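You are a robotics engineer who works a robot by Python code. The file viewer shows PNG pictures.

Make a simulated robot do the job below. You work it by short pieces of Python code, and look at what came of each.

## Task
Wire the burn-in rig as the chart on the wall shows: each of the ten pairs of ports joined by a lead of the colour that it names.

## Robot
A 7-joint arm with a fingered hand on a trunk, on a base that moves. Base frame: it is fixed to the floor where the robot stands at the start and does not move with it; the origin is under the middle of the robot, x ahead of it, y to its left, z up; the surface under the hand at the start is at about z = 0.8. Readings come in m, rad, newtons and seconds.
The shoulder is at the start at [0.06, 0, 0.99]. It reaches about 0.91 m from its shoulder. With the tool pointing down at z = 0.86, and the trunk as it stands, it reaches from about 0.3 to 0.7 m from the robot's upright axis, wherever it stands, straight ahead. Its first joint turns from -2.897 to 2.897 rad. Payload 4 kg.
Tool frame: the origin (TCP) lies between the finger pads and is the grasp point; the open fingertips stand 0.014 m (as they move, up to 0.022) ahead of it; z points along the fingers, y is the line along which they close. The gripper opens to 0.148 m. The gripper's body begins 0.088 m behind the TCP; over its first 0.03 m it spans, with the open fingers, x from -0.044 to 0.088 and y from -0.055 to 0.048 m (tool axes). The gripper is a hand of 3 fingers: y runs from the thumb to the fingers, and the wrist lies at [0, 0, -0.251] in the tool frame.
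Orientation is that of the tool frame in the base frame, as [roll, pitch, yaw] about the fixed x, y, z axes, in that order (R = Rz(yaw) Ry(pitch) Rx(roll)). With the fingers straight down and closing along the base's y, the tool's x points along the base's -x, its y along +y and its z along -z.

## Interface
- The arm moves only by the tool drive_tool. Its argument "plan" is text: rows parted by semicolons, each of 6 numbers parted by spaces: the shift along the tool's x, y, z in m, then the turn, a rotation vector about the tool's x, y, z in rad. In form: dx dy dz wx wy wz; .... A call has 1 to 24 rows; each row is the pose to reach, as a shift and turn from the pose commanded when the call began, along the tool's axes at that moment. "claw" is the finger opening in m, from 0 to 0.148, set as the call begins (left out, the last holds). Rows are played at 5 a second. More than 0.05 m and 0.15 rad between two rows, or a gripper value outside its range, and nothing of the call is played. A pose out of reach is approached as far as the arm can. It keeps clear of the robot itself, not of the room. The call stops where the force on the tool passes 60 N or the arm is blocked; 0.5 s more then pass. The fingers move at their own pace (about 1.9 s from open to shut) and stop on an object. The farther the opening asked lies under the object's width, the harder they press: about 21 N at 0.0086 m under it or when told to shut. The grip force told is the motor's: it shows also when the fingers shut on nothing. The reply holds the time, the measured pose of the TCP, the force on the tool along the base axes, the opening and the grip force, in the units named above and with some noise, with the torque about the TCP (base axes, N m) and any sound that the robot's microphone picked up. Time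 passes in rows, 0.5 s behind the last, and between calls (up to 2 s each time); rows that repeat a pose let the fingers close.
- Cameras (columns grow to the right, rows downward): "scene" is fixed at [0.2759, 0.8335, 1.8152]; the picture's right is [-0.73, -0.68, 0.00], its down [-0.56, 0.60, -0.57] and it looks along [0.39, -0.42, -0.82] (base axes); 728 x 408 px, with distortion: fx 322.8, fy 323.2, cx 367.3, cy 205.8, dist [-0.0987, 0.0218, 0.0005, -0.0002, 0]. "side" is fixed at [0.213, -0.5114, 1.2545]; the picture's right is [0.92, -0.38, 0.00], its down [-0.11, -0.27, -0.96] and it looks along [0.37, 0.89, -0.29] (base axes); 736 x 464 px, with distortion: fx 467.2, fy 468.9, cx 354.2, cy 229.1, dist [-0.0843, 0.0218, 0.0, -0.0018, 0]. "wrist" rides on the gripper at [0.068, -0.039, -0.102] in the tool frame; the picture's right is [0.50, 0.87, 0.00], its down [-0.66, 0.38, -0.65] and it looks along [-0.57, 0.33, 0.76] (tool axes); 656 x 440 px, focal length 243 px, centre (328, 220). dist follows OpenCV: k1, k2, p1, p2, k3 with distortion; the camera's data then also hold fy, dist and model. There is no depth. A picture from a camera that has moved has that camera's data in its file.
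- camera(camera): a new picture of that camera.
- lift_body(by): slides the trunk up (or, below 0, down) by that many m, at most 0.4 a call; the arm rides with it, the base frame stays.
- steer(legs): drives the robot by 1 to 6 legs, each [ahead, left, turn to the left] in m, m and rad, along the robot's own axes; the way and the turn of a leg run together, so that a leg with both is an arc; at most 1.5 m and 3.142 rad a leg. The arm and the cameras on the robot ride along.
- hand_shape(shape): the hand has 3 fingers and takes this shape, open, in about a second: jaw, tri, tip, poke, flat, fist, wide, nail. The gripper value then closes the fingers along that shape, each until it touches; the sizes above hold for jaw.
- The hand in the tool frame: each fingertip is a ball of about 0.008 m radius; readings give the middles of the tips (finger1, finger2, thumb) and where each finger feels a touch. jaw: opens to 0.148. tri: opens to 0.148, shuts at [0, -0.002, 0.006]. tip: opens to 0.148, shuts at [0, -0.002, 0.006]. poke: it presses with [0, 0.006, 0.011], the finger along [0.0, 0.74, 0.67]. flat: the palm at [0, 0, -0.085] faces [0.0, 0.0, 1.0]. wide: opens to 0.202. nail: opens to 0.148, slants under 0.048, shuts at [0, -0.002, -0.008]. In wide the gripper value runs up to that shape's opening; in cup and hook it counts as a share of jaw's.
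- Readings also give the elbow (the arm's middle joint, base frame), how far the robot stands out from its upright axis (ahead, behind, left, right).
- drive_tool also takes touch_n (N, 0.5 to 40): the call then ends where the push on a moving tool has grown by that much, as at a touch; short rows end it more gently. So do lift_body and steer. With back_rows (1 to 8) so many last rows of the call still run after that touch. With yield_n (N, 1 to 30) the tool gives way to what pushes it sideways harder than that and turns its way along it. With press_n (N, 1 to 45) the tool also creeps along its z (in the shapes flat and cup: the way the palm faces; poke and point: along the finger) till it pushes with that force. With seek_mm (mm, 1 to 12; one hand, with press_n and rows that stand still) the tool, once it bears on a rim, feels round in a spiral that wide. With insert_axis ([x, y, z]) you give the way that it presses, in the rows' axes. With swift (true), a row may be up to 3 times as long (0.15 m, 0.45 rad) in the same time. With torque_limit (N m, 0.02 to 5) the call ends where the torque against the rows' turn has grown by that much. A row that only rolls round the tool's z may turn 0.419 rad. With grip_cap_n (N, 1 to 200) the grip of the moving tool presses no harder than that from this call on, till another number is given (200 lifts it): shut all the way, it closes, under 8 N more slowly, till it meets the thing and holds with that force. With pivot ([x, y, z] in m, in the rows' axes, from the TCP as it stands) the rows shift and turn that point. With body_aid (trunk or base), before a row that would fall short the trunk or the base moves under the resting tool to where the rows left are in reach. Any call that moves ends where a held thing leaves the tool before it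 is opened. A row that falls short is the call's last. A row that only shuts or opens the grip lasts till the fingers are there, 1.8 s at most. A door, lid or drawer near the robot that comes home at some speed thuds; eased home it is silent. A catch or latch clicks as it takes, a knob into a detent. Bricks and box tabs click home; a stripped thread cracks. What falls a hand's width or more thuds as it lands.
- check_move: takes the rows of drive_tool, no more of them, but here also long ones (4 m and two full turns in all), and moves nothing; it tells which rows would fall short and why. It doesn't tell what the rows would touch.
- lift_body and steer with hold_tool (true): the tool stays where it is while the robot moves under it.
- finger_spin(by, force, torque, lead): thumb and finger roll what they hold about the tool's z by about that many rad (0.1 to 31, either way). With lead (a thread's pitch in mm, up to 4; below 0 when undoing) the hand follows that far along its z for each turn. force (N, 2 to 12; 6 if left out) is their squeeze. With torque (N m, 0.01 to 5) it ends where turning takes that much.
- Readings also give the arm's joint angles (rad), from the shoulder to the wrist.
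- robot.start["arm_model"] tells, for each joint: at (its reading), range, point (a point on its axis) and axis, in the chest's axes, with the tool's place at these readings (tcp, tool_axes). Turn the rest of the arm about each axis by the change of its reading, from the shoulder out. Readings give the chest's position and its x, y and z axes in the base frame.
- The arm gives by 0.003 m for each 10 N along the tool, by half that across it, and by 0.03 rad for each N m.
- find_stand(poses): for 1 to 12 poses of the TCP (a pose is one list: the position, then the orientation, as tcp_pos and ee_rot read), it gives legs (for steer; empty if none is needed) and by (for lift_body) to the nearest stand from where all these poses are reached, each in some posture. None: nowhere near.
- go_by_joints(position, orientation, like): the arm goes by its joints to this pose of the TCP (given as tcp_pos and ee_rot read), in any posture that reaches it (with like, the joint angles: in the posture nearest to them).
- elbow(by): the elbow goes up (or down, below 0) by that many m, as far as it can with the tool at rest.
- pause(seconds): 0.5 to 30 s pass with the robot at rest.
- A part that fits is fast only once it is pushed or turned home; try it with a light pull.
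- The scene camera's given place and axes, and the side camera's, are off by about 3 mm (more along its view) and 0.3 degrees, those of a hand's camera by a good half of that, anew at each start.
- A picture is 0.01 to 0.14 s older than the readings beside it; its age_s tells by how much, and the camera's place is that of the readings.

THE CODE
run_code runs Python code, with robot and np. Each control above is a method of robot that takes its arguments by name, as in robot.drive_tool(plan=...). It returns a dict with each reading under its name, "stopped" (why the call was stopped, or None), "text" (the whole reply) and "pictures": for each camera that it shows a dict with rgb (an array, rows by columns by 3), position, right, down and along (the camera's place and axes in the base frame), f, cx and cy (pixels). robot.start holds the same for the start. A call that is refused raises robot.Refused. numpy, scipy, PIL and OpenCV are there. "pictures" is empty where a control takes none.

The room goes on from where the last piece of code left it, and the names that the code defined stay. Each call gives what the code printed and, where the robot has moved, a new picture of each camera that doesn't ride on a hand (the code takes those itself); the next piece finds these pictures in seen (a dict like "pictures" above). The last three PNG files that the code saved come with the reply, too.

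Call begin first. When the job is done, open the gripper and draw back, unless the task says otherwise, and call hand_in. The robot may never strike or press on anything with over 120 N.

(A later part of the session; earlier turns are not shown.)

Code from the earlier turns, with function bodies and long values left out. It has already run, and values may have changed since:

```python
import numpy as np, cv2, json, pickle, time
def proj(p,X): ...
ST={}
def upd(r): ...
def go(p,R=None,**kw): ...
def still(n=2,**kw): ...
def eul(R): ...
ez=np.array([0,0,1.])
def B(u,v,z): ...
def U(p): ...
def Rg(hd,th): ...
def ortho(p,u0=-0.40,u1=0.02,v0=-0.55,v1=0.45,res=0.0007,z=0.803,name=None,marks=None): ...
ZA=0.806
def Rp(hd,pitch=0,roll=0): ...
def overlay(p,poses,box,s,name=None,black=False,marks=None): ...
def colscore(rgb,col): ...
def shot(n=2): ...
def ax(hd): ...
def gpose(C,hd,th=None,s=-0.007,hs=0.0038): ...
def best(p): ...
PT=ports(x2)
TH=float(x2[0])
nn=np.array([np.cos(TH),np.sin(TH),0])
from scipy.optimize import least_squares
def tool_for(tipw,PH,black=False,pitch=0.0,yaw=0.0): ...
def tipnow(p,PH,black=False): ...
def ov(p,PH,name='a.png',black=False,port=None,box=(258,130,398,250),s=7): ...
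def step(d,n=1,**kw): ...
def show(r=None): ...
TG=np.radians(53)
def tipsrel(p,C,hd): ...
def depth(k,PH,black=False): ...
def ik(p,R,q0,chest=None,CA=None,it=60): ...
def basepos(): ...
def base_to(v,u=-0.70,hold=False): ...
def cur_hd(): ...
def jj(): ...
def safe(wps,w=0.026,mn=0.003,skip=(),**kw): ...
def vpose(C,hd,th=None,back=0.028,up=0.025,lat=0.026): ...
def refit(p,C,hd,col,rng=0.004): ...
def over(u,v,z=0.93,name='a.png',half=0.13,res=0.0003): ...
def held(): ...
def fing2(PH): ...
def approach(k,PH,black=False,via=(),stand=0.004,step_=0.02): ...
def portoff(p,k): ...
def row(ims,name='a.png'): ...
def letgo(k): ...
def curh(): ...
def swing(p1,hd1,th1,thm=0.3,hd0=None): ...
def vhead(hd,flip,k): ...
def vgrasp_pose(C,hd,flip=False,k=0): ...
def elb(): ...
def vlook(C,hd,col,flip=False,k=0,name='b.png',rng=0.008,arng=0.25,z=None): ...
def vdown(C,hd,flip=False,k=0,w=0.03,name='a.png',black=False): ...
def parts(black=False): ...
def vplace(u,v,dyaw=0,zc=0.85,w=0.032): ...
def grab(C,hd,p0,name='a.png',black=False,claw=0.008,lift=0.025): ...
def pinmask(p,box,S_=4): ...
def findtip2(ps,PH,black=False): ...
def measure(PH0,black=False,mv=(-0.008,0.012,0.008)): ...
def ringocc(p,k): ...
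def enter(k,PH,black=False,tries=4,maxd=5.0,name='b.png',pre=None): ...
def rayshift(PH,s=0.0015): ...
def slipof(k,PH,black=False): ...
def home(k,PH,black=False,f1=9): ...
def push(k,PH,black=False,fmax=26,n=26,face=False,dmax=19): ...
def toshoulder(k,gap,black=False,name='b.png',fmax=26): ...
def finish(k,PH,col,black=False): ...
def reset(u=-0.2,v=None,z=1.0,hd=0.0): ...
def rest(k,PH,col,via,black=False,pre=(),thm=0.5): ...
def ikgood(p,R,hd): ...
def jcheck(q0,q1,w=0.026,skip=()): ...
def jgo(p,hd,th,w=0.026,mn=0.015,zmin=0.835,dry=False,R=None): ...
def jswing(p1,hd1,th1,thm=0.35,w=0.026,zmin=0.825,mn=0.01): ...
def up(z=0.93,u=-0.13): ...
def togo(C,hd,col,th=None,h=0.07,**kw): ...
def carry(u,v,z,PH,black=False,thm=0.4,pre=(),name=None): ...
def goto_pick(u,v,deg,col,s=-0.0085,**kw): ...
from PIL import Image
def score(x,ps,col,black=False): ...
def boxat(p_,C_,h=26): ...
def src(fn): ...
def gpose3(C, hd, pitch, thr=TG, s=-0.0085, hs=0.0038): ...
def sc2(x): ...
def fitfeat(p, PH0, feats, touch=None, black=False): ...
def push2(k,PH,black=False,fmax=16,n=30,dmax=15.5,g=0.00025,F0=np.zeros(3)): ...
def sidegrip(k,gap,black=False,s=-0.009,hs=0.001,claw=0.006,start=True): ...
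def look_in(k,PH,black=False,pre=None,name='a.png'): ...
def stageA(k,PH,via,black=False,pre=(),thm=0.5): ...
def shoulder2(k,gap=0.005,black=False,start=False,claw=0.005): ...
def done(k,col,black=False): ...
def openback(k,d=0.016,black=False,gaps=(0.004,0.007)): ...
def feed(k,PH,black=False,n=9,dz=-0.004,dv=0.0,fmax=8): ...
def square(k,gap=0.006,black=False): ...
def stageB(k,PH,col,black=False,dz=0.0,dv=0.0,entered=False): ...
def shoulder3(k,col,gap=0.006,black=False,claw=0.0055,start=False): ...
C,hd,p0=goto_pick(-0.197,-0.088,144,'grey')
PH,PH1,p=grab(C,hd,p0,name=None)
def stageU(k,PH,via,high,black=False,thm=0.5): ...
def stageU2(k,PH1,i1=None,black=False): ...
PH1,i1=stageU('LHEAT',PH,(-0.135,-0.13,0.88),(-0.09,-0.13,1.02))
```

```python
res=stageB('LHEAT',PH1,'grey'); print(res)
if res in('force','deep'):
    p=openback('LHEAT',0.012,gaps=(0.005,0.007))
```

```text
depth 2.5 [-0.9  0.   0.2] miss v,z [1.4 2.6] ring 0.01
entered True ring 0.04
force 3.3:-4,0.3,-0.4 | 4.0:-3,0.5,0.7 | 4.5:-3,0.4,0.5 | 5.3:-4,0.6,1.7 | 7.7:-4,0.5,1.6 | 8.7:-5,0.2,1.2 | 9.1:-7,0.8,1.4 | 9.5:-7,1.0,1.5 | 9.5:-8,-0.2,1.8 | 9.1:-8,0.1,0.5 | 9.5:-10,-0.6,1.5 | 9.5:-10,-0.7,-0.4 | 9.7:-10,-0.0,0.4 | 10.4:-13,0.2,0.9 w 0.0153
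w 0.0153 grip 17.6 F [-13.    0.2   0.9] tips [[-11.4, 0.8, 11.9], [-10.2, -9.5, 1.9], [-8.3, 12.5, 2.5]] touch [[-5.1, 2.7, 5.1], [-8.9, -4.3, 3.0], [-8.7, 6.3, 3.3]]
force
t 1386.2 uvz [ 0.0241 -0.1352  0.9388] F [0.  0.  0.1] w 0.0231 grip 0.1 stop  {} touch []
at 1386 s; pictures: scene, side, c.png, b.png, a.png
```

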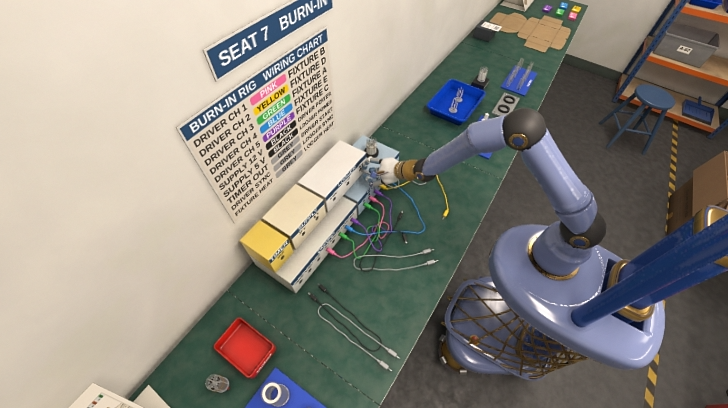

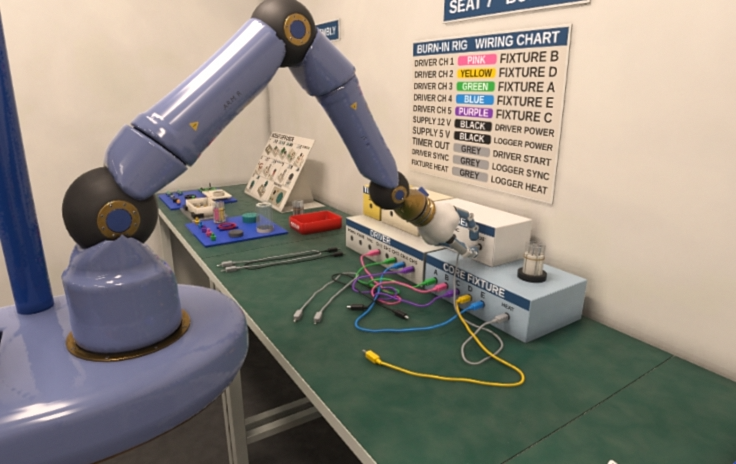

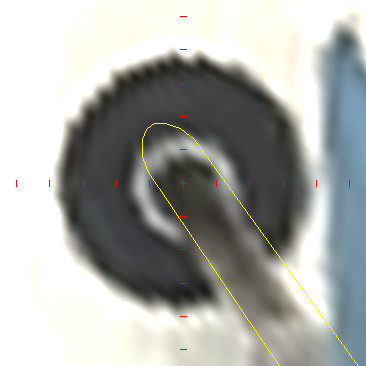

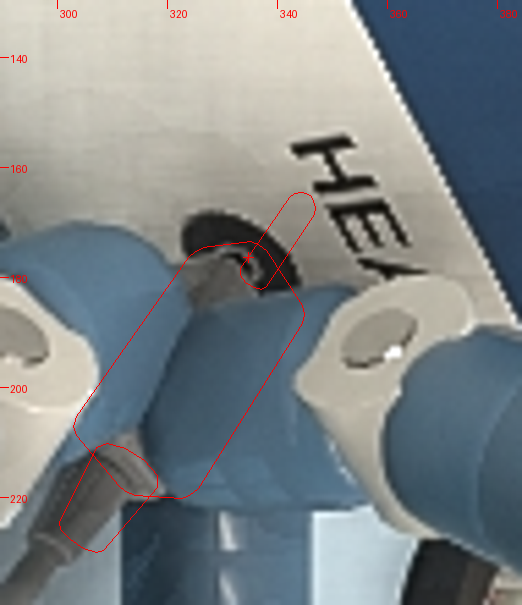

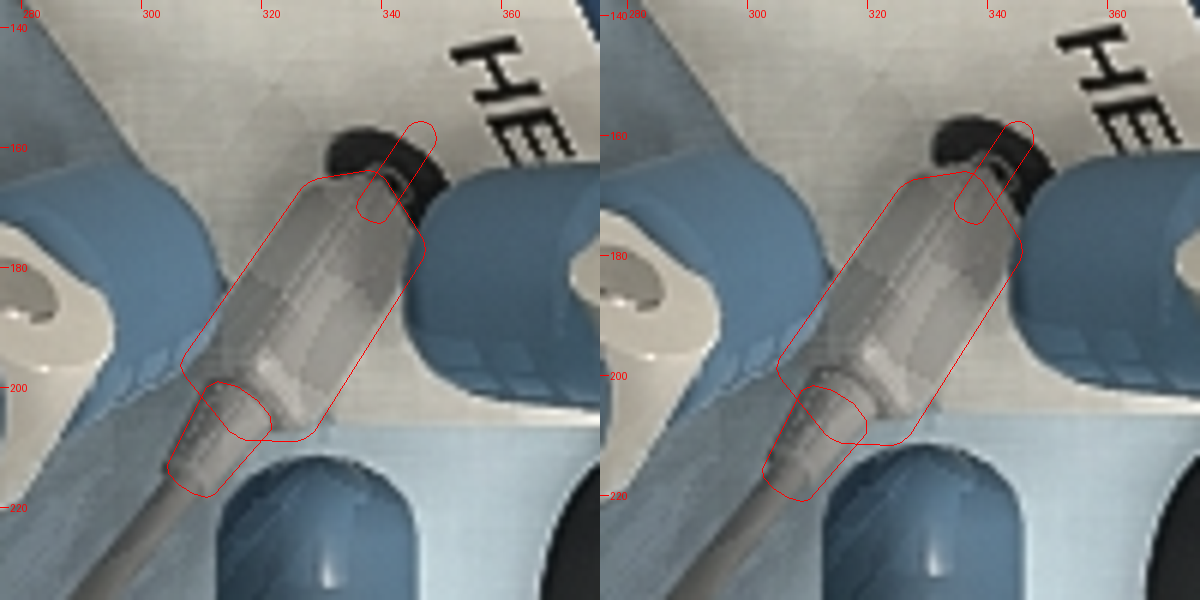

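```python
square('LHEAT',0.004)
print(shoulder3('LHEAT','grey',gap=0.004))
```

```text
t 1390.4 uvz [ 0.0228 -0.137   0.9326] F [0.2 1.5 0.1] w 0.0231 grip 0.0 stop  {} touch []
w 0.0096 grip 5.1 F [-0.8  0.6  0.7] tips [[-8.8, 0.2, 12.6], [-17.9, -10.1, -1.8], [-17.6, 11.0, -1.5]] touch [[-3.7, 1.9, 5.8], [-14.9, -4.7, -2.2], [-14.4, 6.3, -2.2]]
snap 8.9:-3,0.4,0.9 | 9.1:-6,0.2,1.7 | 9.1:-6,0.7,1.5 | 9.3:-7,0.0,0.0 | 9.5:-8,-0.3,0.3 | 10.2:-10,0.6,1.8 | 10.1:-12,0.5,0.8 | 10.1:-13,-0.5,1.1 | 11.2:-12,0.1,0.5 | 13.5:-9,0.0,0.3 [snap] w 0.0097
w 0.0097 grip 4.8 F [-9.   0.   0.3] tips [[-9.3, 0.6, 11.0], [-18.3, -9.3, -3.6], [-19.8, 12.1, -2.3]] touch [[-6.2, 2.3, 4.8], [-16.2, -4.7, -1.8], [-16.0, 6.5, -1.9]]
t 1401.1 uvz [ 0.022  -0.1362  0.9355] F [-0.3 -0.4  0.6] w 0.0247 grip 0.0 stop  {} touch []
t 1402.3 uvz [ 0.0129 -0.1375  0.9557] F [ 0.6  0.3 -0.2] w 0.0247 grip 0.2 stop  {} touch []
snap
at 1404 s; pictures: scene, side, b.png, a.png
```

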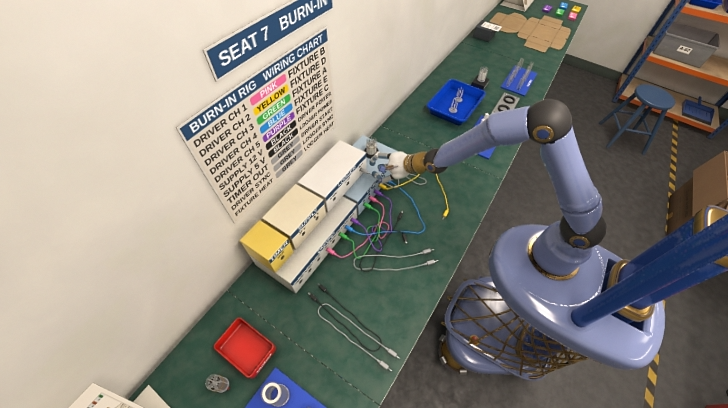

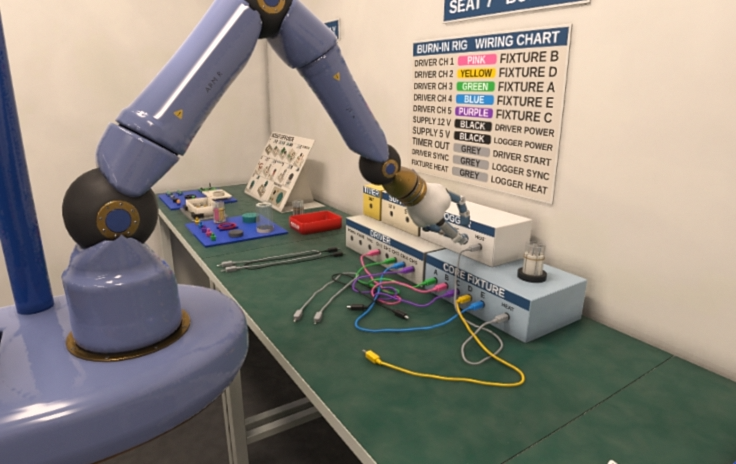

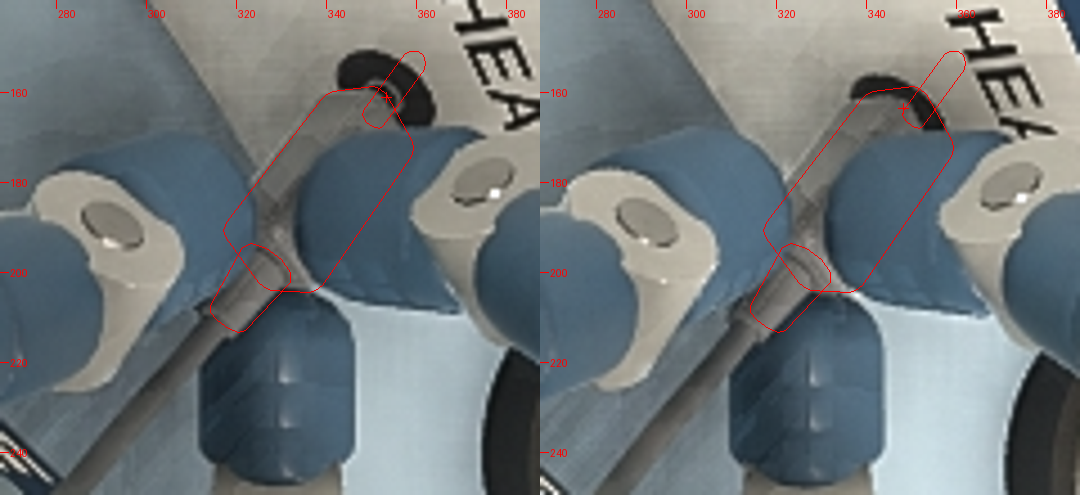

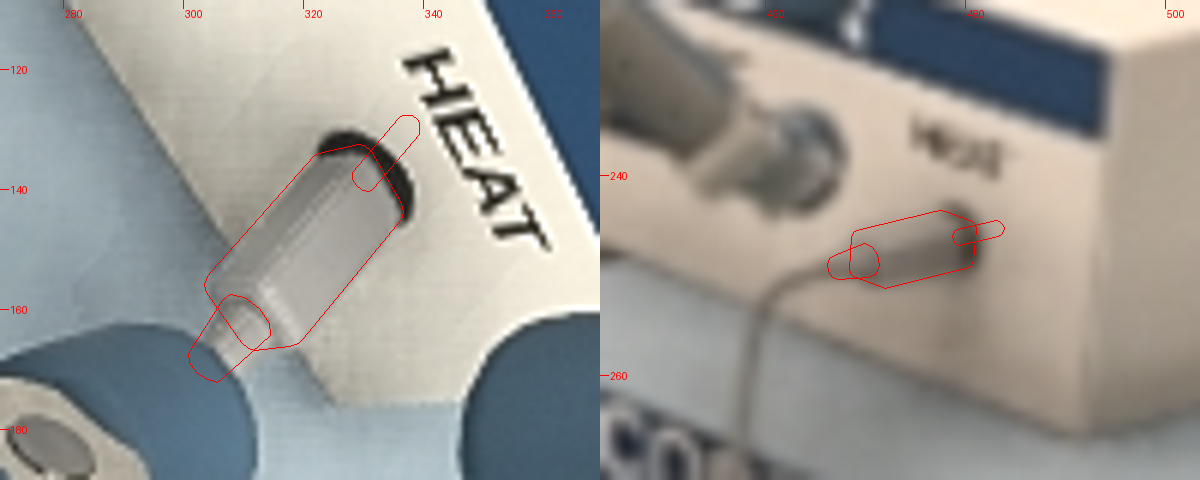

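```python
src(up); src(over)
safe([(B(-0.14,-0.13,1.0),ST['R'])])
base_to(-0.05)
jswing(B(-0.2,-0.07,0.97),TH,0.45)
p=shot(); ortho(p,-0.3,0.0,-0.2,0.22,0.0003,0.806,'b.png'); Image.fromarray(p['rgb']).resize((1312,880)).save('a.png')
```

```text
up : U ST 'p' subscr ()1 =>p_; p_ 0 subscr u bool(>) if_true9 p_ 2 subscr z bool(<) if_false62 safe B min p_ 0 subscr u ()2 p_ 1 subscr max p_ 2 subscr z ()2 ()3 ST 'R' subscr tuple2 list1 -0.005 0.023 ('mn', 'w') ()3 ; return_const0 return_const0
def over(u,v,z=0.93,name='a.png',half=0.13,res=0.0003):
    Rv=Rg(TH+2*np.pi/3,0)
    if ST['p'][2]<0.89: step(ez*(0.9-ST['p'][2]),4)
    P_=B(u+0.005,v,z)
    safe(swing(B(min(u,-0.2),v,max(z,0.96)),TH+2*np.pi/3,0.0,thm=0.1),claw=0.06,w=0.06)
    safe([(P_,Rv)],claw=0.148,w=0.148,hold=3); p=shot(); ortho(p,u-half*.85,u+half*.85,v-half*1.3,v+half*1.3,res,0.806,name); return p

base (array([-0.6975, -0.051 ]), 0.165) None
at 1408 s; pictures: scene, side, b.png, a.png
```

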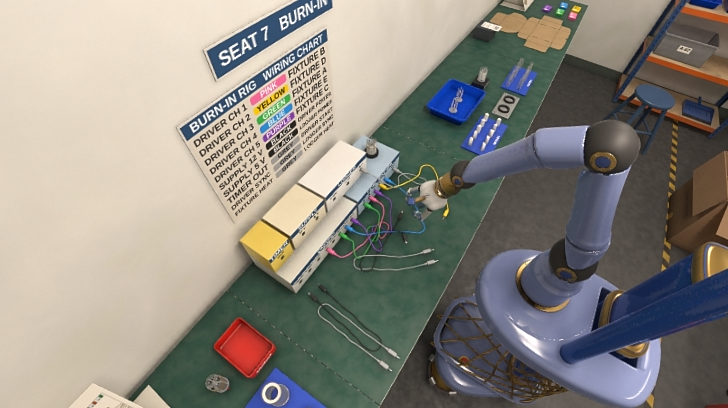

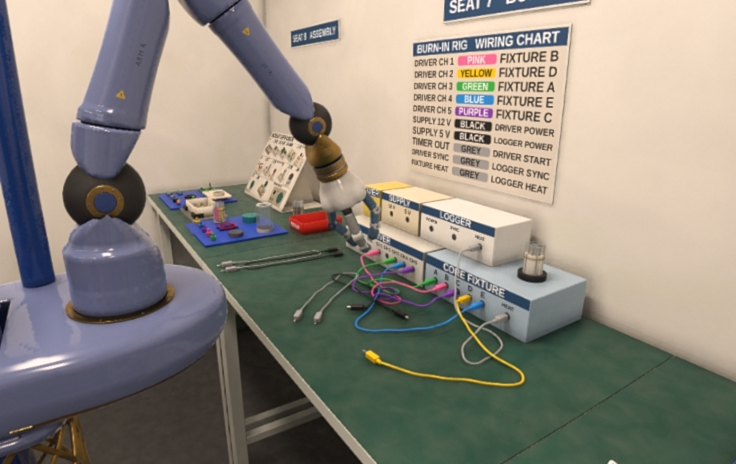

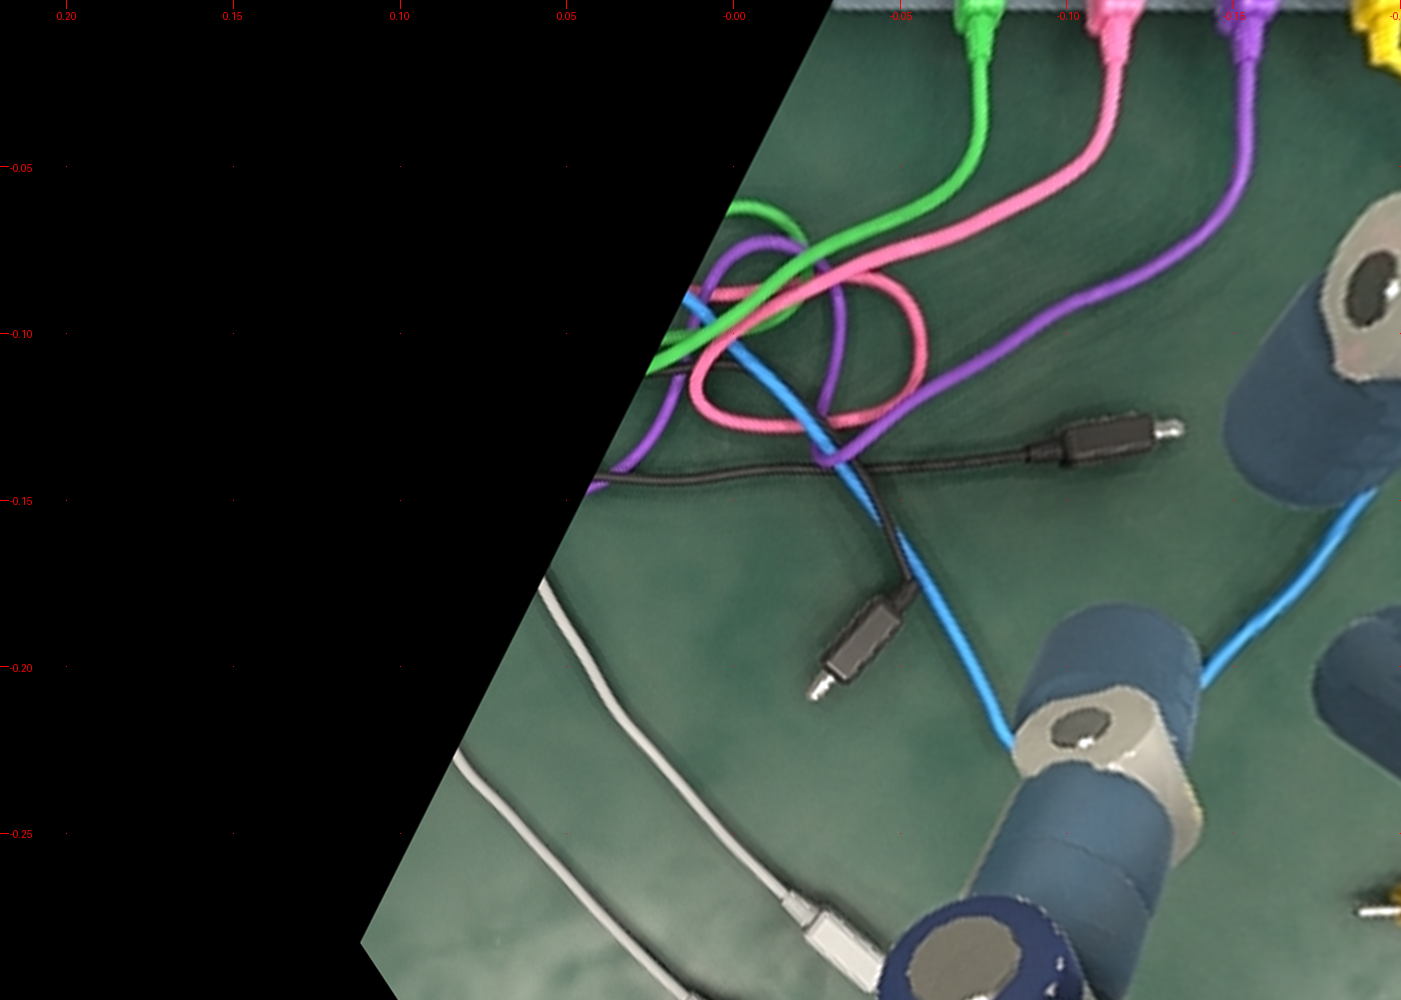

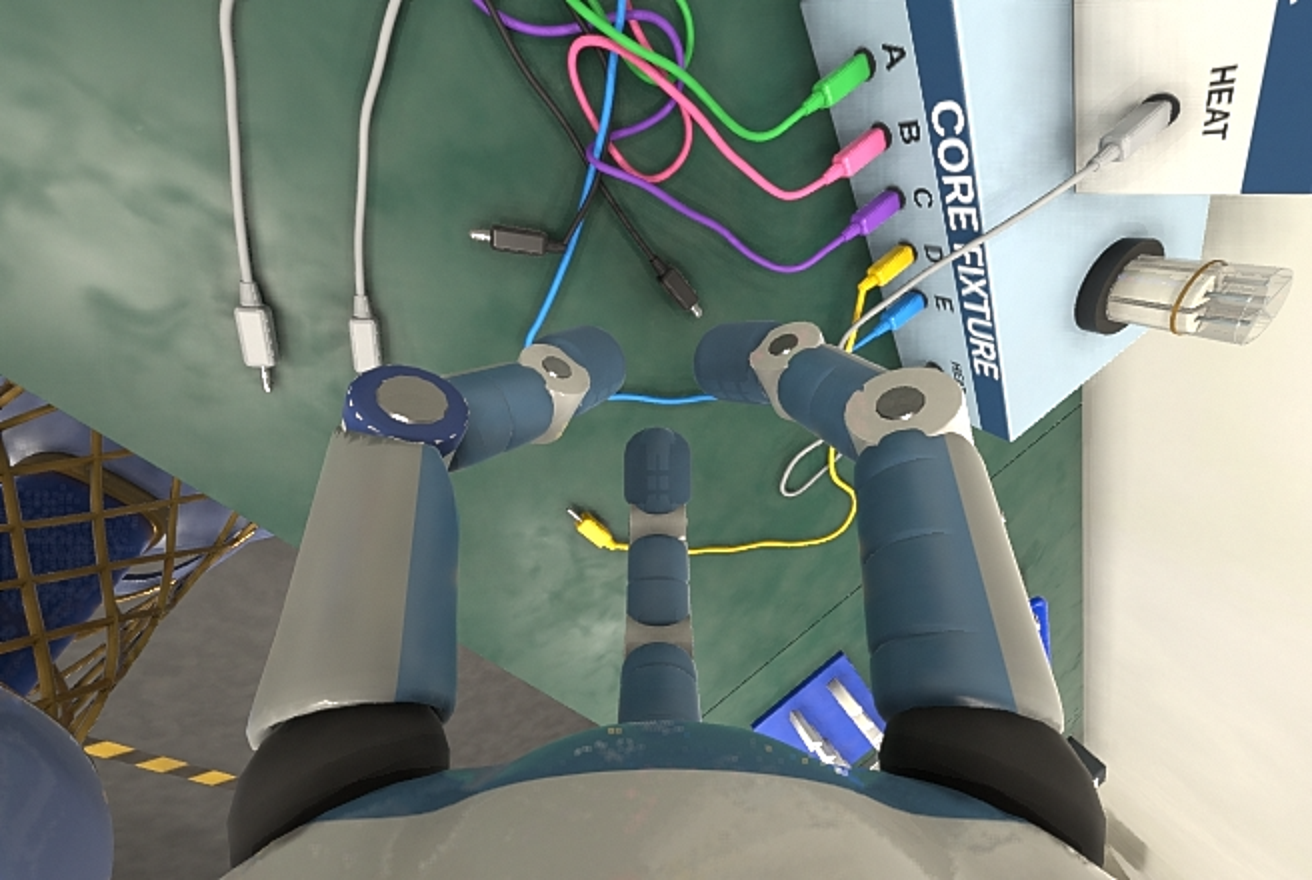

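```python
def sidegrip(k,gap,black=False,s=-0.009,hs=0.001,claw=0.006,start=True):
    Cp=PT[k]-nn*(0.014+gap)
    G,R=gpose(Cp,TH,None,s=s,hs=hs)
    if start:
        safe([(G+0.05*ez-0.02*nn,R)],claw=0.022,w=0.022,skip=(k,))
        safe([(G+0.02*ez,R)],w=0.022,skip=(k,),mn=-0.002)
    p=shot(); e=G-best(p); step(e*[1,1,0],1); step(ez*e[2],max(1,int(abs(e[2])/0.004)))
    p=shot(); e=G-best(p)
    if np.linalg.norm(e)>0.0008: step(e,1)
    show(); still(2,claw=0.016); still(3,claw=claw); p=shot()
    PHn=(p['tR'].T@(Cp-best(p)),p['tR'].T@Rp(TH)); fing2(PHn)
    return PHn,ov(p,PHn,None,black,k,box=(268,140,388,250),s=4.5)
def square(k,gap=0.006,black=False):
    G,R=gpose(PT[k]-nn*(0.014+gap),TH,None,s=-0.019,hs=0.0005)
    go(G,R,step=0.004,astep=0.04,quiet=True)
def shoulder3(k,col,gap=0.006,black=False,claw=0.0055,start=False):
    PHn,i1=sidegrip(k,gap,black,s=-0.019,hs=-0.0035,claw=claw,start=start)
    res=push2(k,PHn,black,fmax=22,dmax=(16 if black else 19)); fing2(PHn)
    p=shot(0); row([i1,ov(p,PHn,None,black,k,box=(268,140,388,250),s=4.5)],'b.png')
    if res=='snap': done(k,col,black)
    return res
for fn in (depth,tipnow,tool_for,findtip2,pinmask,colscore,refit): src(fn); print()
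C,hd,p0=goto_pick(-0.1315,-0.112,-82,'black')
print(U(C),np.degrees(hd-TH))
```

```text
depth : 0.013 black to_bool if_false2 0.011 jump_forward1 0.014 + =>L; ST 'p' subscr ST 'R' subscr PH 0 subscr PH 1 subscr None None slice2 0 tuple2 subscr L * + @ + PT k subscr - nn @ 1000.0 * return_value

tipnow : 0.013 black to_bool if_false2 0.011 jump_forward1 0.014 + =>L, p; 'tp' subscr p 'tR' subscr PH 0 subscr PH 1 subscr None None slice2 0 tuple2 subscr L * + @ + return_value

tool_for : 0.013 black to_bool if_false2 0.011 jump_forward1 0.014 + =>L; Rp TH yaw + pitch ()2 PH 1 subscr T @ =>R, tipw; R, PH 0 subscr PH 1 subscr None None slice2 0 tuple2 subscr L * + @ - R tuple2 return_value

findtip2 : tcam ps 0 subscr ()1 =>q; 0.013 black to_bool if_false2 0.011 jump_forward1 0.014 + =>L; 4 =>S_; lin q np array|self PH 0 subscr PH 1 subscr None None slice2 0 tuple2 subscr L * + PH 0 subscr PH 1 subscr None None slice2 0 tuple2 subscr 0.015 * + list2 ()1 ()2 unpack_sequence2 =>t0, b0; t0, b0 - np linalg norm|self t0, b0 - ()1 / =>d; int t0 0 subscr ()1 18 - int t0 1 subscr ()1 12 - =>y0, x0; x0, y0 x0 32 + y0 28 + tuple4 =>box; np logical_and reduce|self ps get_iter p swap2 list0 swap2 get_iter for_iter14 =>p; pinmask p, box ()2 list_append2 jump_backward16 end_for ; swap2 =>p; ()1 =>m; ni binary_opening|self m 3 ('iterations',) ()2 =>m; ni label|self m ()1 unpack_sequence2 =>Lb, n; None =>bestc; range 1 n 1 + ()2 get_iter for_iter156 =>i; np nonzero|self Lb i == ()1 unpack_sequence2 =>yy; =>xx; np c_ xx 0.5 + yy 0.5 + tuple2 subscr S_ / 0.5 - x0, y0 list2 + =>P; len P ()1 250 bool(<) if_false2 jump_backward84 np linalg norm|self P mean|self 0 ()1 t0, b0 + 2 / - ()1 =>dist; bestc if_none11 dist bestc 0 subscr bool(<) if_true2 jump_backward152 dist P tuple2 =>bestc; jump_backward158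 end_for ; bestc if_not_none1 return_const0 bestc 1 subscr =>P; P d @ =>a; P a a max|self ()0 4 - > subscr mean|self 0 ()1 =>c; c d a max|self ()0 c d @ - 0.8 - * + return_value swap2 ; swap2 =>p; reraise0

pinmask : cv2 resize|self p 'rgb' subscr box 1 subscr box 3 subscr slice2 box 0 subscr box 2 subscr slice2 tuple2 subscr None S_, S_ cv2 INTER_CUBIC ('fx', 'fy', 'interpolation') ()5 astype|self float ()1 =>im; im sum|self 2 ()1 1 + =>s, im; (Ellipsis, 1) subscr im (Ellipsis, 0) subscr - s / 0.04 < np abs|self im (Ellipsis, 2) subscr im (Ellipsis, 0) subscr - ()1 s / 0.06 < & np abs|self im (Ellipsis, 1) subscr im (Ellipsis, 0) subscr - ()1 s / 0.05 < & return_value

colscore : rgb astype|self float ()1 =>f, f; (Ellipsis, 0) subscr f (Ellipsis, 1) subscr f (Ellipsis, 2) subscr =>b, g; =>r, r; g + b + 1 + =>s; <code object <lambda> at 0x7f6ecbcbdb30, file "<string>", line 34> make_function =>cl; col 'blue' bool(==) if_false47 cl np minimum|self b, r - s / 0.22 - 0.06 / b, g - s / 0.03 / ()2 ()1 return_value col 'yellow' bool(==) if_false50 cl np minimum|self r, b - s / 0.15 - 0.1 / g, b - s / 0.13 - 0.06 / ()2 ()1 return_value col 'pink' bool(==) if_false47 cl np minimum|self r, g - s / 0.06 - 0.08 / r, b - s / 0.03 / ()2 ()1 return_value col 'purple' bool(==) if_false47 cl np minimum|self r, g - s / 0.05 / b, r - s / 0.02 - 0.03 / ()2 ()1 return_value col 'green' bool(==) if_false39 cl g np maximum|self r, b ()2 - s / 0.175 - 0.04 / ()1 return_value col 'grey' bool(==) if_false98 cl np minimum|self np minimum|self 0.055 g, r - s / - 0.03 / 0.07 np abs|self b, r - ()1 s / - 0.03 / ()2 s 3 / 80 - 15 / ()2 ()1 return_value col 'black' bool(==) if_false98 cl np minimum|self np minimum|self 0.06 g, r - s / - 0.04 / 0.1 np abs|self b, r - ()1 s / - 0.03 / ()2 115 s 3 / - 15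 / ()2 ()1 return_value return_const0

refit : fitplug p, C hd, col rng 0.06 FM ('mask',) ()7 unpack_sequence4 =>C2, hd2; =>q, box; C2, hd2 q tuple3 return_value

Traceback (most recent call last):
  File "code152", line 23, in <module>
    C,hd,p0=goto_pick(-0.1315,-0.112,-82,'black')
            ~~~~~~~~~^^^^^^^^^^^^^^^^^^^^^^^^^^^^
RuntimeError: jgo [-0.8   0.92 -0.61  1.74 -0.56  0.9   3.  ] 0.0737403349279751 ((0.1124, 'A', 24), np.float64(0.877), np.float64(1.288), np.float64(0.026))
at 1412 s; pictures: scene, side
```

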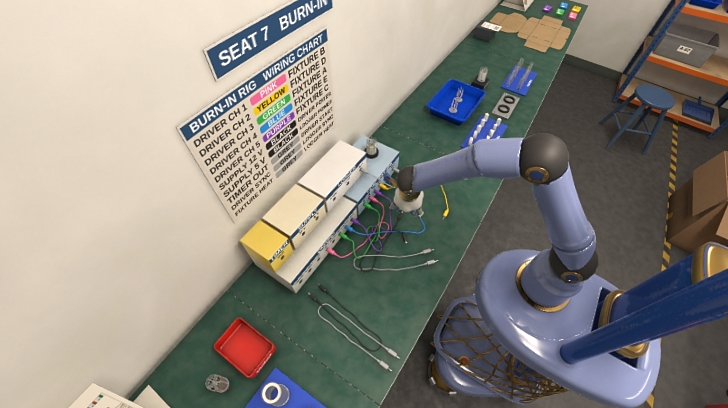

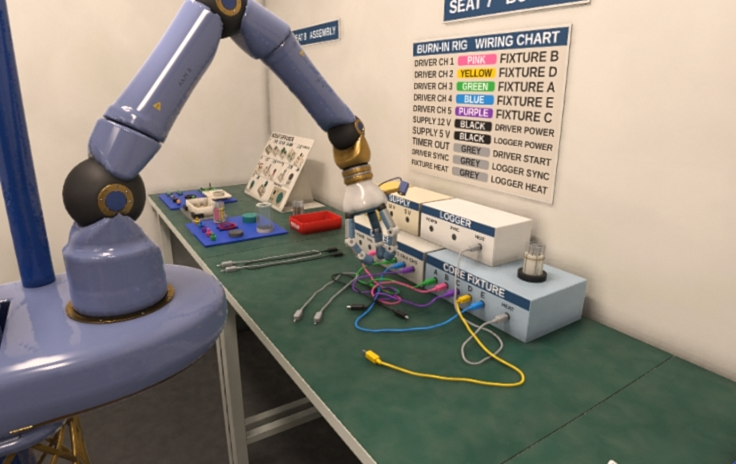

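```python
show(); src(ikgood); src(jswing); src(jgo)
jswing(B(-0.2,-0.07,0.99),TH,0.35)
base_to(0.15)
C,hd,p0=goto_pick(-0.1315,-0.112,-82,'black')
print(U(C),np.degrees(hd-TH))
```

```text
t 1411.7 uvz [-0.1662 -0.0792  0.9352] F [ 0.  -0.6 -0.8] w 0.0279 grip 0.1 stop  {} touch []
ikgood : None =>best_; (0.8, -0.5) get_iter extended_arg1 for_iter256 =>q6; U ST 'r' subscr 'chest position' subscr ()1 =>ch; U p 0.251 R None None slice2 2 tuple2 subscr * - ()1 =>w; np arctan2|self w 1 subscr ch 1 subscr - w 0 subscr ch 0 subscr - 0.06 - ()2 =>az; ik p, R az unary_negative 0.7 0 1.7 0 q6 np clip|self 1.2 hd TH - - az + -2.9 2.9 ()3 list7 150 ('it',) ()4 unpack_sequence2 =>q, e; e 1000.0 * max 0 abs q 4 subscr ()1 1.3 - ()2 + abs q 2 subscr ()1 + max 0 abs q 6 subscr 1.2 hd TH - - az + - ()1 2.0 - ()2 + =>c; best_ if_none10 c, best_ 0 subscr bool(<) if_true2 jump_backward252 c, q e tuple3 =>best_; extended_arg1 jump_backward259 end_for ; best_ 1 subscr best_ 2 subscr tuple2 return_value
jswing : curh ()0 =>h0; cur_hd ()0 1 subscr =>t0; ST 'p' subscr copy|self ()0 =>p0; list0 =>W; abs hd1, h0 - ()1 0.7 bool(>) if_false175 max 1 int np ceil|self abs hd1, h0 - ()1 1.3 / ()1 ()1 ()2 =>n; range n 1 + ()1 get_iter for_iter103 =>i; 0.15 0.7 i * n / + =>f; 0.12 0.76 i * n / + =>g; i 0 bool(==) if_false8 t0, thm 0.15 + bool(<) if_true13 i, n bool(==) if_false10 th1, thm 0.15 + bool(<) if_false2 jump_backward54 W append|self p0 1 f - * p1, f * + 0.012 ez * + h0, hd1 h0 - g * + thm tuple3 ()1 ; jump_backward105 end_for ; W append|self p1, hd1 th1 tuple3 ()1 ; W get_iter for_iter20 unpack_sequence3 =>p; =>h; =>t; jgo p h t w, zmin mn ('w', 'zmin', 'mn') ()6 ; jump_backward22 end_for ; return_const0
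jgo : R if_not_none11 Rg hd, th ()2 jump_forward1 R =>R; ikgood p, R hd ()3 unpack_sequence2 =>q, e; jcheck np array|self ST 'r' subscr 'joint angles' subscr ()1 q, w ()3 =>c; dry to_bool if_false39 print q round|self 2 ()1 round e 4 ()2 c ()3 ; return_const0 e 0.003 bool(>) if_true30 c 0 subscr 0 subscr mn bool(<) if_true18 c 1 subscr zmin bool(<) if_true9 c 2 subscr 0.92 bool(<) if_false35 RuntimeError 'jgo ' q round|self 2 ()1 format_simple ' ' e format_simple ' ' c format_simple string6 ()1 raise_varargs1 upd robot go_by_joints|self p get_iter x swap2 list0 swap2 get_iter for_iter14 =>x; float x ()1 list_append2 jump_backward16 end_for ; swap2 =>x; eul R ()1 q tolist|self ()0 ('position', 'orientation', 'like') ()3 ()1 =>r; r 'stopped' subscr to_bool if_false24 show ()0 ; RuntimeError r 'stopped' subscr ()1 raise_varargs1 np abs|self np array|self r 'joint angles' subscr ()1 q - ()1 max|self ()0 =>dq; dq 0.4 bool(>) if_false32 print 'posture differs' q round|self 2 ()1 r 'joint angles' subscr ()3 ; return_const0 return_const0 swap2 ; swap2 =>x; reraise0
base (array([-0.6998,  0.1464]), 0.16) None
Traceback (most recent call last):
  File "code153", line 4, in <module>
    C,hd,p0=goto_pick(-0.1315,-0.112,-82,'black')
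            ~~~~~~~~~^^^^^^^^^^^^^^^^^^^^^^^^^^^^
RuntimeError: jgo [-0.49  0.91 -0.72  1.86 -0.8   0.53  3.  ] 0.06151830168720994 ((0.1119, 'A', 24), np.float64(0.867), np.float64(1.291), np.float64(0.039))
at 1419 s; pictures: scene, side
```

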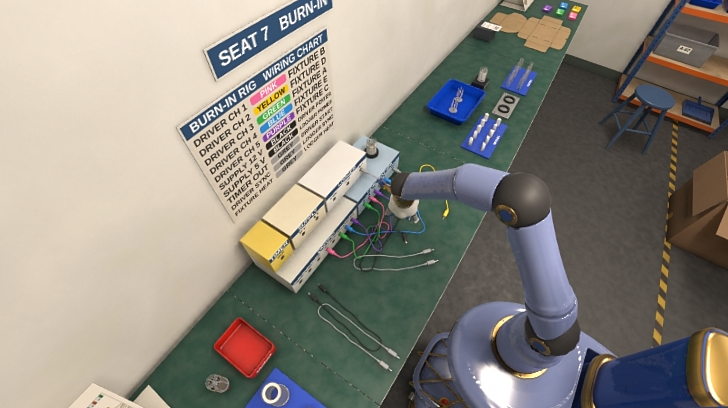

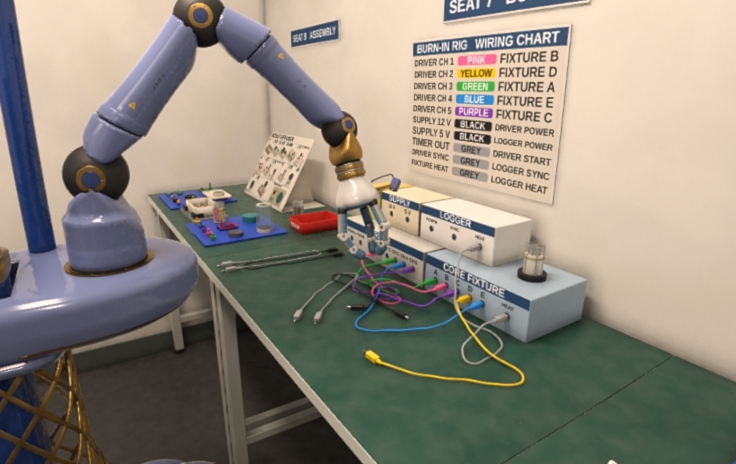

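```python
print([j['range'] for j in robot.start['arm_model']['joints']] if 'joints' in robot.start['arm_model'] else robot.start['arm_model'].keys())
Cb=B(-0.1315,-0.112,ZA); hb=TH+np.radians(-82)
Pv,Rv=vpose(Cb,hb)
q=np.array([0.45,0.7,0,2.3,0,-0.83,1.04])
for f_ in np.linspace(0,1,7):
    P_=(1-f_)*B(-0.16,-0.02,0.93)+f_*(Pv+0.07*ez)
    q,e=ik(P_,Rg(TH+f_*(hb-TH),TG),q,it=150); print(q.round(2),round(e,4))
q,e=ik(*gpose(Cb,hb),q,it=150); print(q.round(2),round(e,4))
src(ik); src(jcheck)
```

```text
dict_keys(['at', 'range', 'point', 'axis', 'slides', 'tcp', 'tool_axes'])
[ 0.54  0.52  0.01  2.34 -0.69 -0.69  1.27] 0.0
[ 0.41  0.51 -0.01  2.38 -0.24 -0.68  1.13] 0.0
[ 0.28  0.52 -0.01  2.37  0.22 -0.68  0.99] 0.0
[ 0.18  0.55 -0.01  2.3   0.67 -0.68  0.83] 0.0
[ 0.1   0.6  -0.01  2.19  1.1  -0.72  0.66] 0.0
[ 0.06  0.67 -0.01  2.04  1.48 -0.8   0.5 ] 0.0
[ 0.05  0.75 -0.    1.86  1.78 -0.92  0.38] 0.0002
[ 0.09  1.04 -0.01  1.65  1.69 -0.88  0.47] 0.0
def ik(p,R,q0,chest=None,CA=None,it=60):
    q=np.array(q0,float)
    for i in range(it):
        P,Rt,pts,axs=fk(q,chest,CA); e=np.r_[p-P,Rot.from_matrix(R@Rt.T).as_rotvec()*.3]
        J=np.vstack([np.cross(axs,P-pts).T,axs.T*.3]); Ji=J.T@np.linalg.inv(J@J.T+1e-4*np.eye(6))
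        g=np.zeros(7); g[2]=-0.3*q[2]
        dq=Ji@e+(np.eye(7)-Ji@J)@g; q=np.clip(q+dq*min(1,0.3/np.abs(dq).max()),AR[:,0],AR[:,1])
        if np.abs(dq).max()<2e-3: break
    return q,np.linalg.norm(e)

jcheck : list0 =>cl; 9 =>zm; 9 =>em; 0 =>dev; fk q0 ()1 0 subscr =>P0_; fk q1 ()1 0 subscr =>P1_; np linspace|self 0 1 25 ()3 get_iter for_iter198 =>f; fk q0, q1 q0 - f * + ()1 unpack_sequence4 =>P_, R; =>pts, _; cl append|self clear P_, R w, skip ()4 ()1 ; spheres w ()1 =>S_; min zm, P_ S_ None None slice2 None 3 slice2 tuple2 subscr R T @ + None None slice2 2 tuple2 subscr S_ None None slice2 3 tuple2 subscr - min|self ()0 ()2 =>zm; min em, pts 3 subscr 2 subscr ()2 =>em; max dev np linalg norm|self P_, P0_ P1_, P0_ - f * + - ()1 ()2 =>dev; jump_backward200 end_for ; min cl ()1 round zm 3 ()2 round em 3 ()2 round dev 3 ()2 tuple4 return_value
at 1419 s; pictures: none, as the robot has not moved
```

```python
if 'jswing0' not in globals(): jswing0=jswing
LEAN=[False]
def jq(p,R,w=0.026,mn=0.01,zmin=0.825):
    q0=np.array(ST['r']['joint angles']); q,e=ik(p,R,q0,it=200); c=jcheck(q0,q,w)
    if e>0.003 or c[0][0]<mn or c[1]<zmin or c[2]<0.92 or np.abs(q-q0).max()>1.3: raise RuntimeError(f'jq {q.round(2)} {q0.round(2)} {e} {c}')
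    r=upd(robot.go_by_joints(position=[float(x) for x in p],orientation=eul(R),like=q.tolist()))
    if r['stopped']: show(); raise RuntimeError(r['stopped'])
    if np.abs(np.array(r['joint angles'])-q).max()>0.4: print('posture differs',q.round(2),r['joint angles'])
def jlean(p1,hd1,th1,w=0.026,zmin=0.825,mn=0.01):
    h0=curh(); t0=cur_hd()[1]; p0=ST['p'].copy(); n=max(1,int(np.ceil(abs(hd1-h0)/0.5)))
    for i in range(1,n+1):
        f=i/n; jq(p0*(1-f)+p1*f+(0.012*ez if i<n else 0),Rg(h0+(hd1-h0)*f,t0+(th1-t0)*f),w,mn,zmin)
def jswing(p1,hd1,th1,thm=0.35,w=0.026,zmin=0.825,mn=0.01):
    if LEAN[0]: return jlean(p1,hd1,th1,w,zmin,mn)
    return jswing0(p1,hd1,th1,thm,w,zmin,mn)
jswing(B(-0.17,-0.04,0.95),TH,TG); jj()
LEAN[0]=True
C,hd,p0=goto_pick(-0.1315,-0.112,-82,'black')
print(U(C),np.degrees(hd-TH))
```

```text
q [0.623, 0.459, 0.028, 2.332, -0.826, -0.649, 1.354] elbow [-0.49  0.04  1.39]
fit [-0.131  -0.1107  0.806 ] -81.4 q 0.78
q [0.04, 0.932, -0.026, 1.803, 1.705, -0.894, 0.524] elbow [-0.35  0.13  1.28]
centre by [-0.3 -1.6] q 0.47 dyaw -1.5 F [0.3 0.2 0. ]
t 1435.3 uvz [-0.1352 -0.1033  0.8207] F [-0.4  0.2  2. ] w 0.0255 grip 0.0 stop  {} touch [0, 0, 1]
[[39.9, -0.6, 28.1], [22.8, -18.4, 3.1], [19.2, 16.2, 3.8]] [None, None, [-0.005, -0.0213, 0.0151]]
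[-0.1344 -0.0813  0.806 ] -85.47294464444354
at 1435 s; pictures: scene, side, b.png
```

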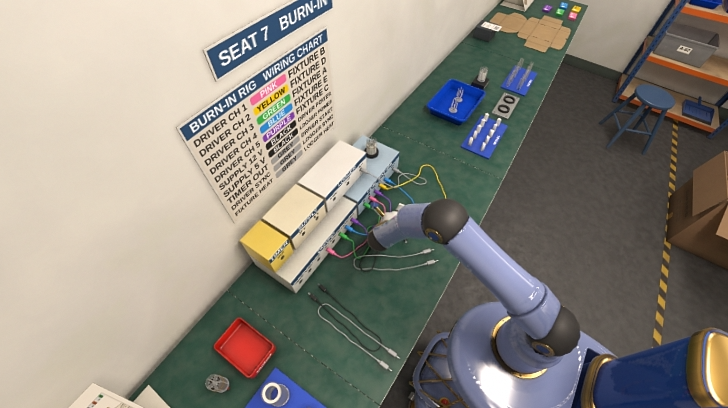

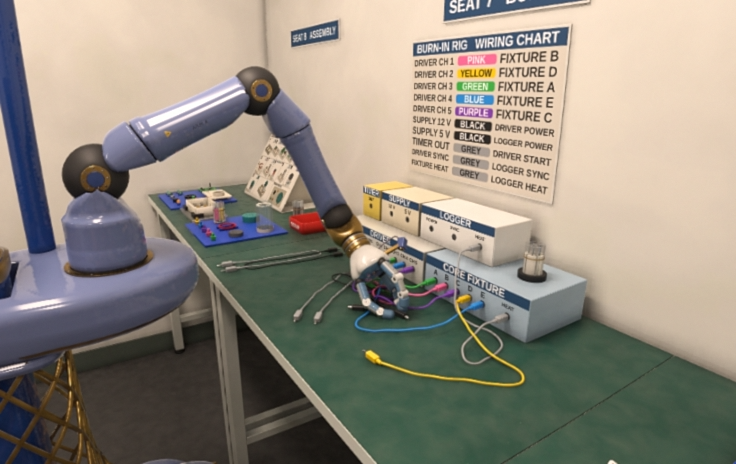

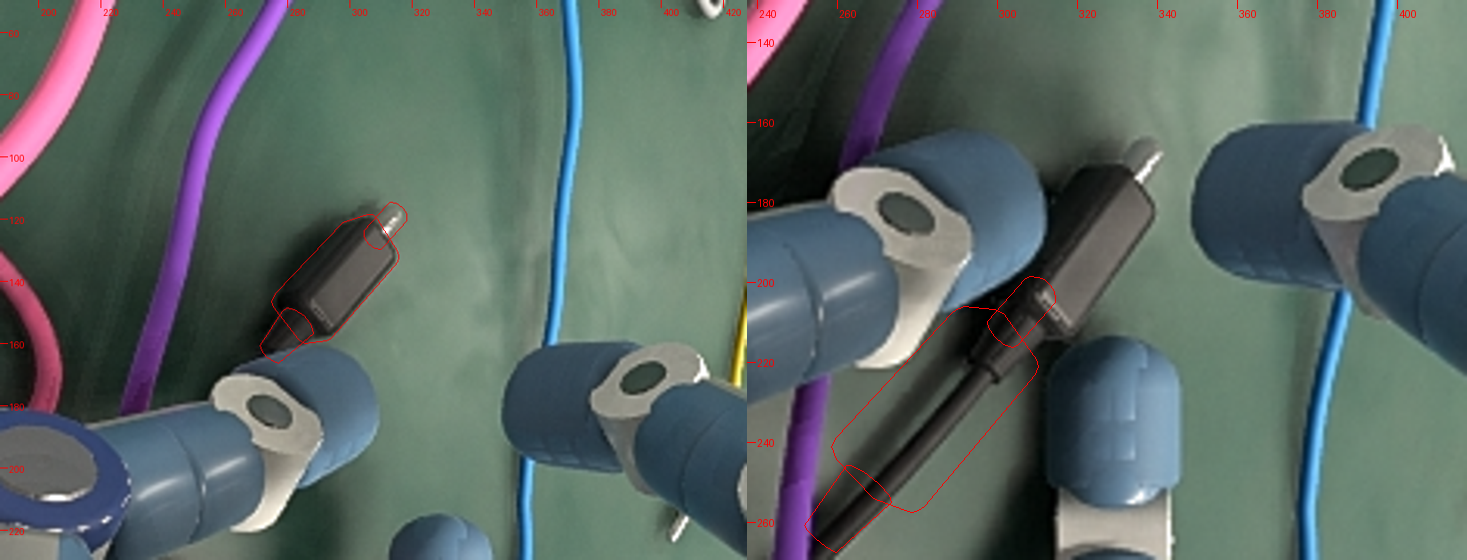

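```python
if 'colscore0' not in globals(): colscore0=colscore
def colscore(rgb,col):
    if col!='black': return colscore0(rgb,col)
    f=rgb.astype(float); r,g,b=f[...,0],f[...,1],f[...,2]; s=r+g+b+1
    return np.clip(np.minimum(np.minimum((0.035-(g-r)/s)/0.025,(0.06-np.abs(b-r)/s)/0.03),(150-s/3)/15),-1,1)
C,hd,q_=refit(p0,B(-0.131,-0.1107,ZA),TH+np.radians(-82),'black',0.002)
print(U(C),np.degrees(hd-TH),q_,tipsrel(p0,C,hd).tolist())
overlay(p0,[(C,Rp(hd))],(258,140,378,250),6,'a.png',True)
```

```text
[-0.1347 -0.1147  0.806 ] -84.70100256140717 0.4847840634972115 [[6.7, 2.2, 28.1], [-10.7, -15.3, 3.1], [-13.9, 19.4, 3.8]]
at 1435 s; pictures: a.png
```

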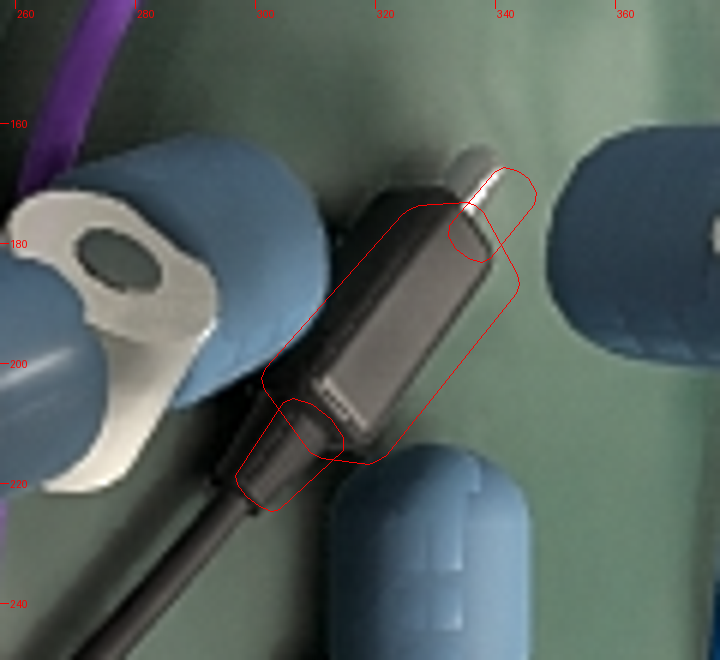

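```python
def fitflat(p,C,hd,feats):
    def res(x):
        c=C+np.array([x[0],x[1],0]); a=ax(hd+x[2])[0]
        return np.concatenate([np.ravel(proj(p,c+s*a))-np.array(uv) for s,uv in feats])
    s=least_squares(res,np.zeros(3),x_scale=[.001,.001,.03]); print('res',s.fun.round(1))
    return C+np.array([s.x[0],s.x[1],0]),hd+s.x[2]
C,hd=fitflat(p0,C,hd,[(0.023,(338,166.5)),(-0.014,(307.3,207.5)),(-0.023,(297,221.5))])
print(U(C),np.degrees(hd-TH),tipsrel(p0,C,hd).tolist())
overlay(p0,[(C,Rp(hd))],(258,140,378,250),6,'a.png',True)
print(p0['rgb'][180,320],p0['rgb'][190,328],p0['rgb'][172,316],p0['rgb'][200,304],p0['rgb'][235,280],p0['rgb'][232,275])
```

```text
res [ 0.8 -0.6 -1.   1.4  0.3 -0.8]
[-0.1314 -0.1132  0.806 ] -80.90288835671763 [[7.8, -1.7, 28.1], [-10.7, -18.1, 3.1], [-11.6, 16.8, 3.8]]
[17 20 18] [110 106 101] [42 47 41] [0 2 4] [76 86 77] [54 57 51]
at 1435 s; pictures: a.png
```

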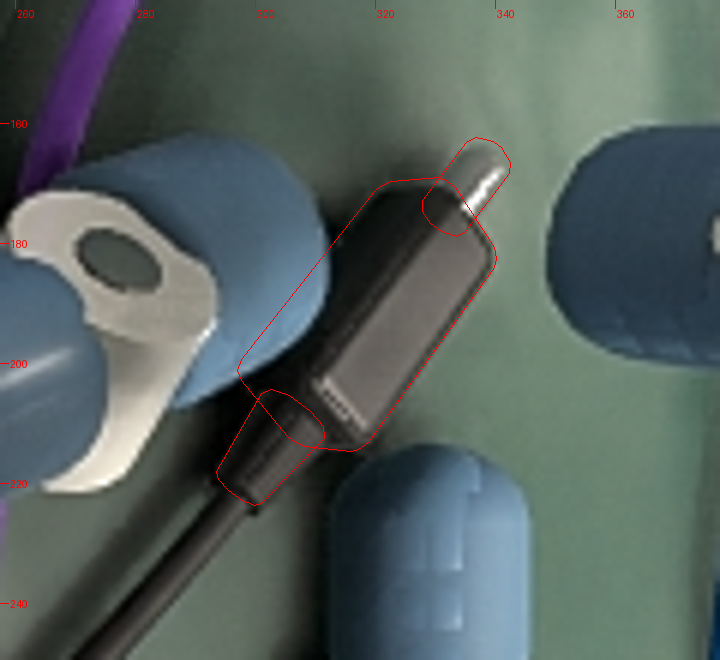

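```python
def colscore(rgb,col):
    if col!='black': return colscore0(rgb,col)
    f=rgb.astype(float); r,g,b=f[...,0],f[...,1],f[...,2]; s=r+g+b+1
    neutral=np.minimum(np.minimum((1.5-(g-r))/3,(12-np.abs(b-r))/4),(150-s/3)/15)
    return np.clip(np.maximum(neutral,(32-s/3)/8),-1,1)
print(U(refit(p0,C,hd,'black',0.002)[0]))
a_=ax(hd)[0]; step(a_*0.002,1); p1=shot(); p1['tp']=best(p1)
C1,hd1,q_=refit(p1,C,hd,'black',0.002); print(U(C1),np.degrees(hd1-TH),q_,tipsrel(p1,C1,hd1).tolist())
if np.linalg.norm(C1-C)>0.0025: C1,hd1=C,hd
PH,PH1,p=grab(C1,hd1,p1,name='a.png',black=True,claw=0.007)
```

```text
[-0.1314 -0.1094  0.806 ]
[-0.1315 -0.1075  0.806 ] -79.72315925564222 0.6314576194038074 [[13.5, -3.3, 27.5], [-5.2, -19.3, 2.5], [-4.4, 15.2, 3.1]]
w 0.0083 grip 4.1 F [-0.3  0.8  5.8] tips [[-4.0, -1.3, 13.7], [-7.7, -15.0, 3.8], [-8.5, 8.7, 3.8]] touch [[-4.1, -1.6, 5.7], [-7.1, -10.7, 3.8], [-5.9, 4.2, 0.2]]
pinch at [-7.5 -2.2  2. ]
w 0.0058 grip 0.7 F [-0.3  0.4 -0.4] tips [[0.6, 0.8, 14.6], [-6.8, -11.7, 2.8], [-8.1, 11.9, 1.8]] touch [None, [-7.2, -5.8, 2.7], [-7.7, 6.1, 1.1]]
tip [344.7027 164.1769]
inhand mm [ 1.9  0.3 -0.2] yaw,pitch deg [ 1.6 -1.2] res [0.1 0.3 0.  0. ]
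at 1448 s; pictures: scene, side, a.png
```

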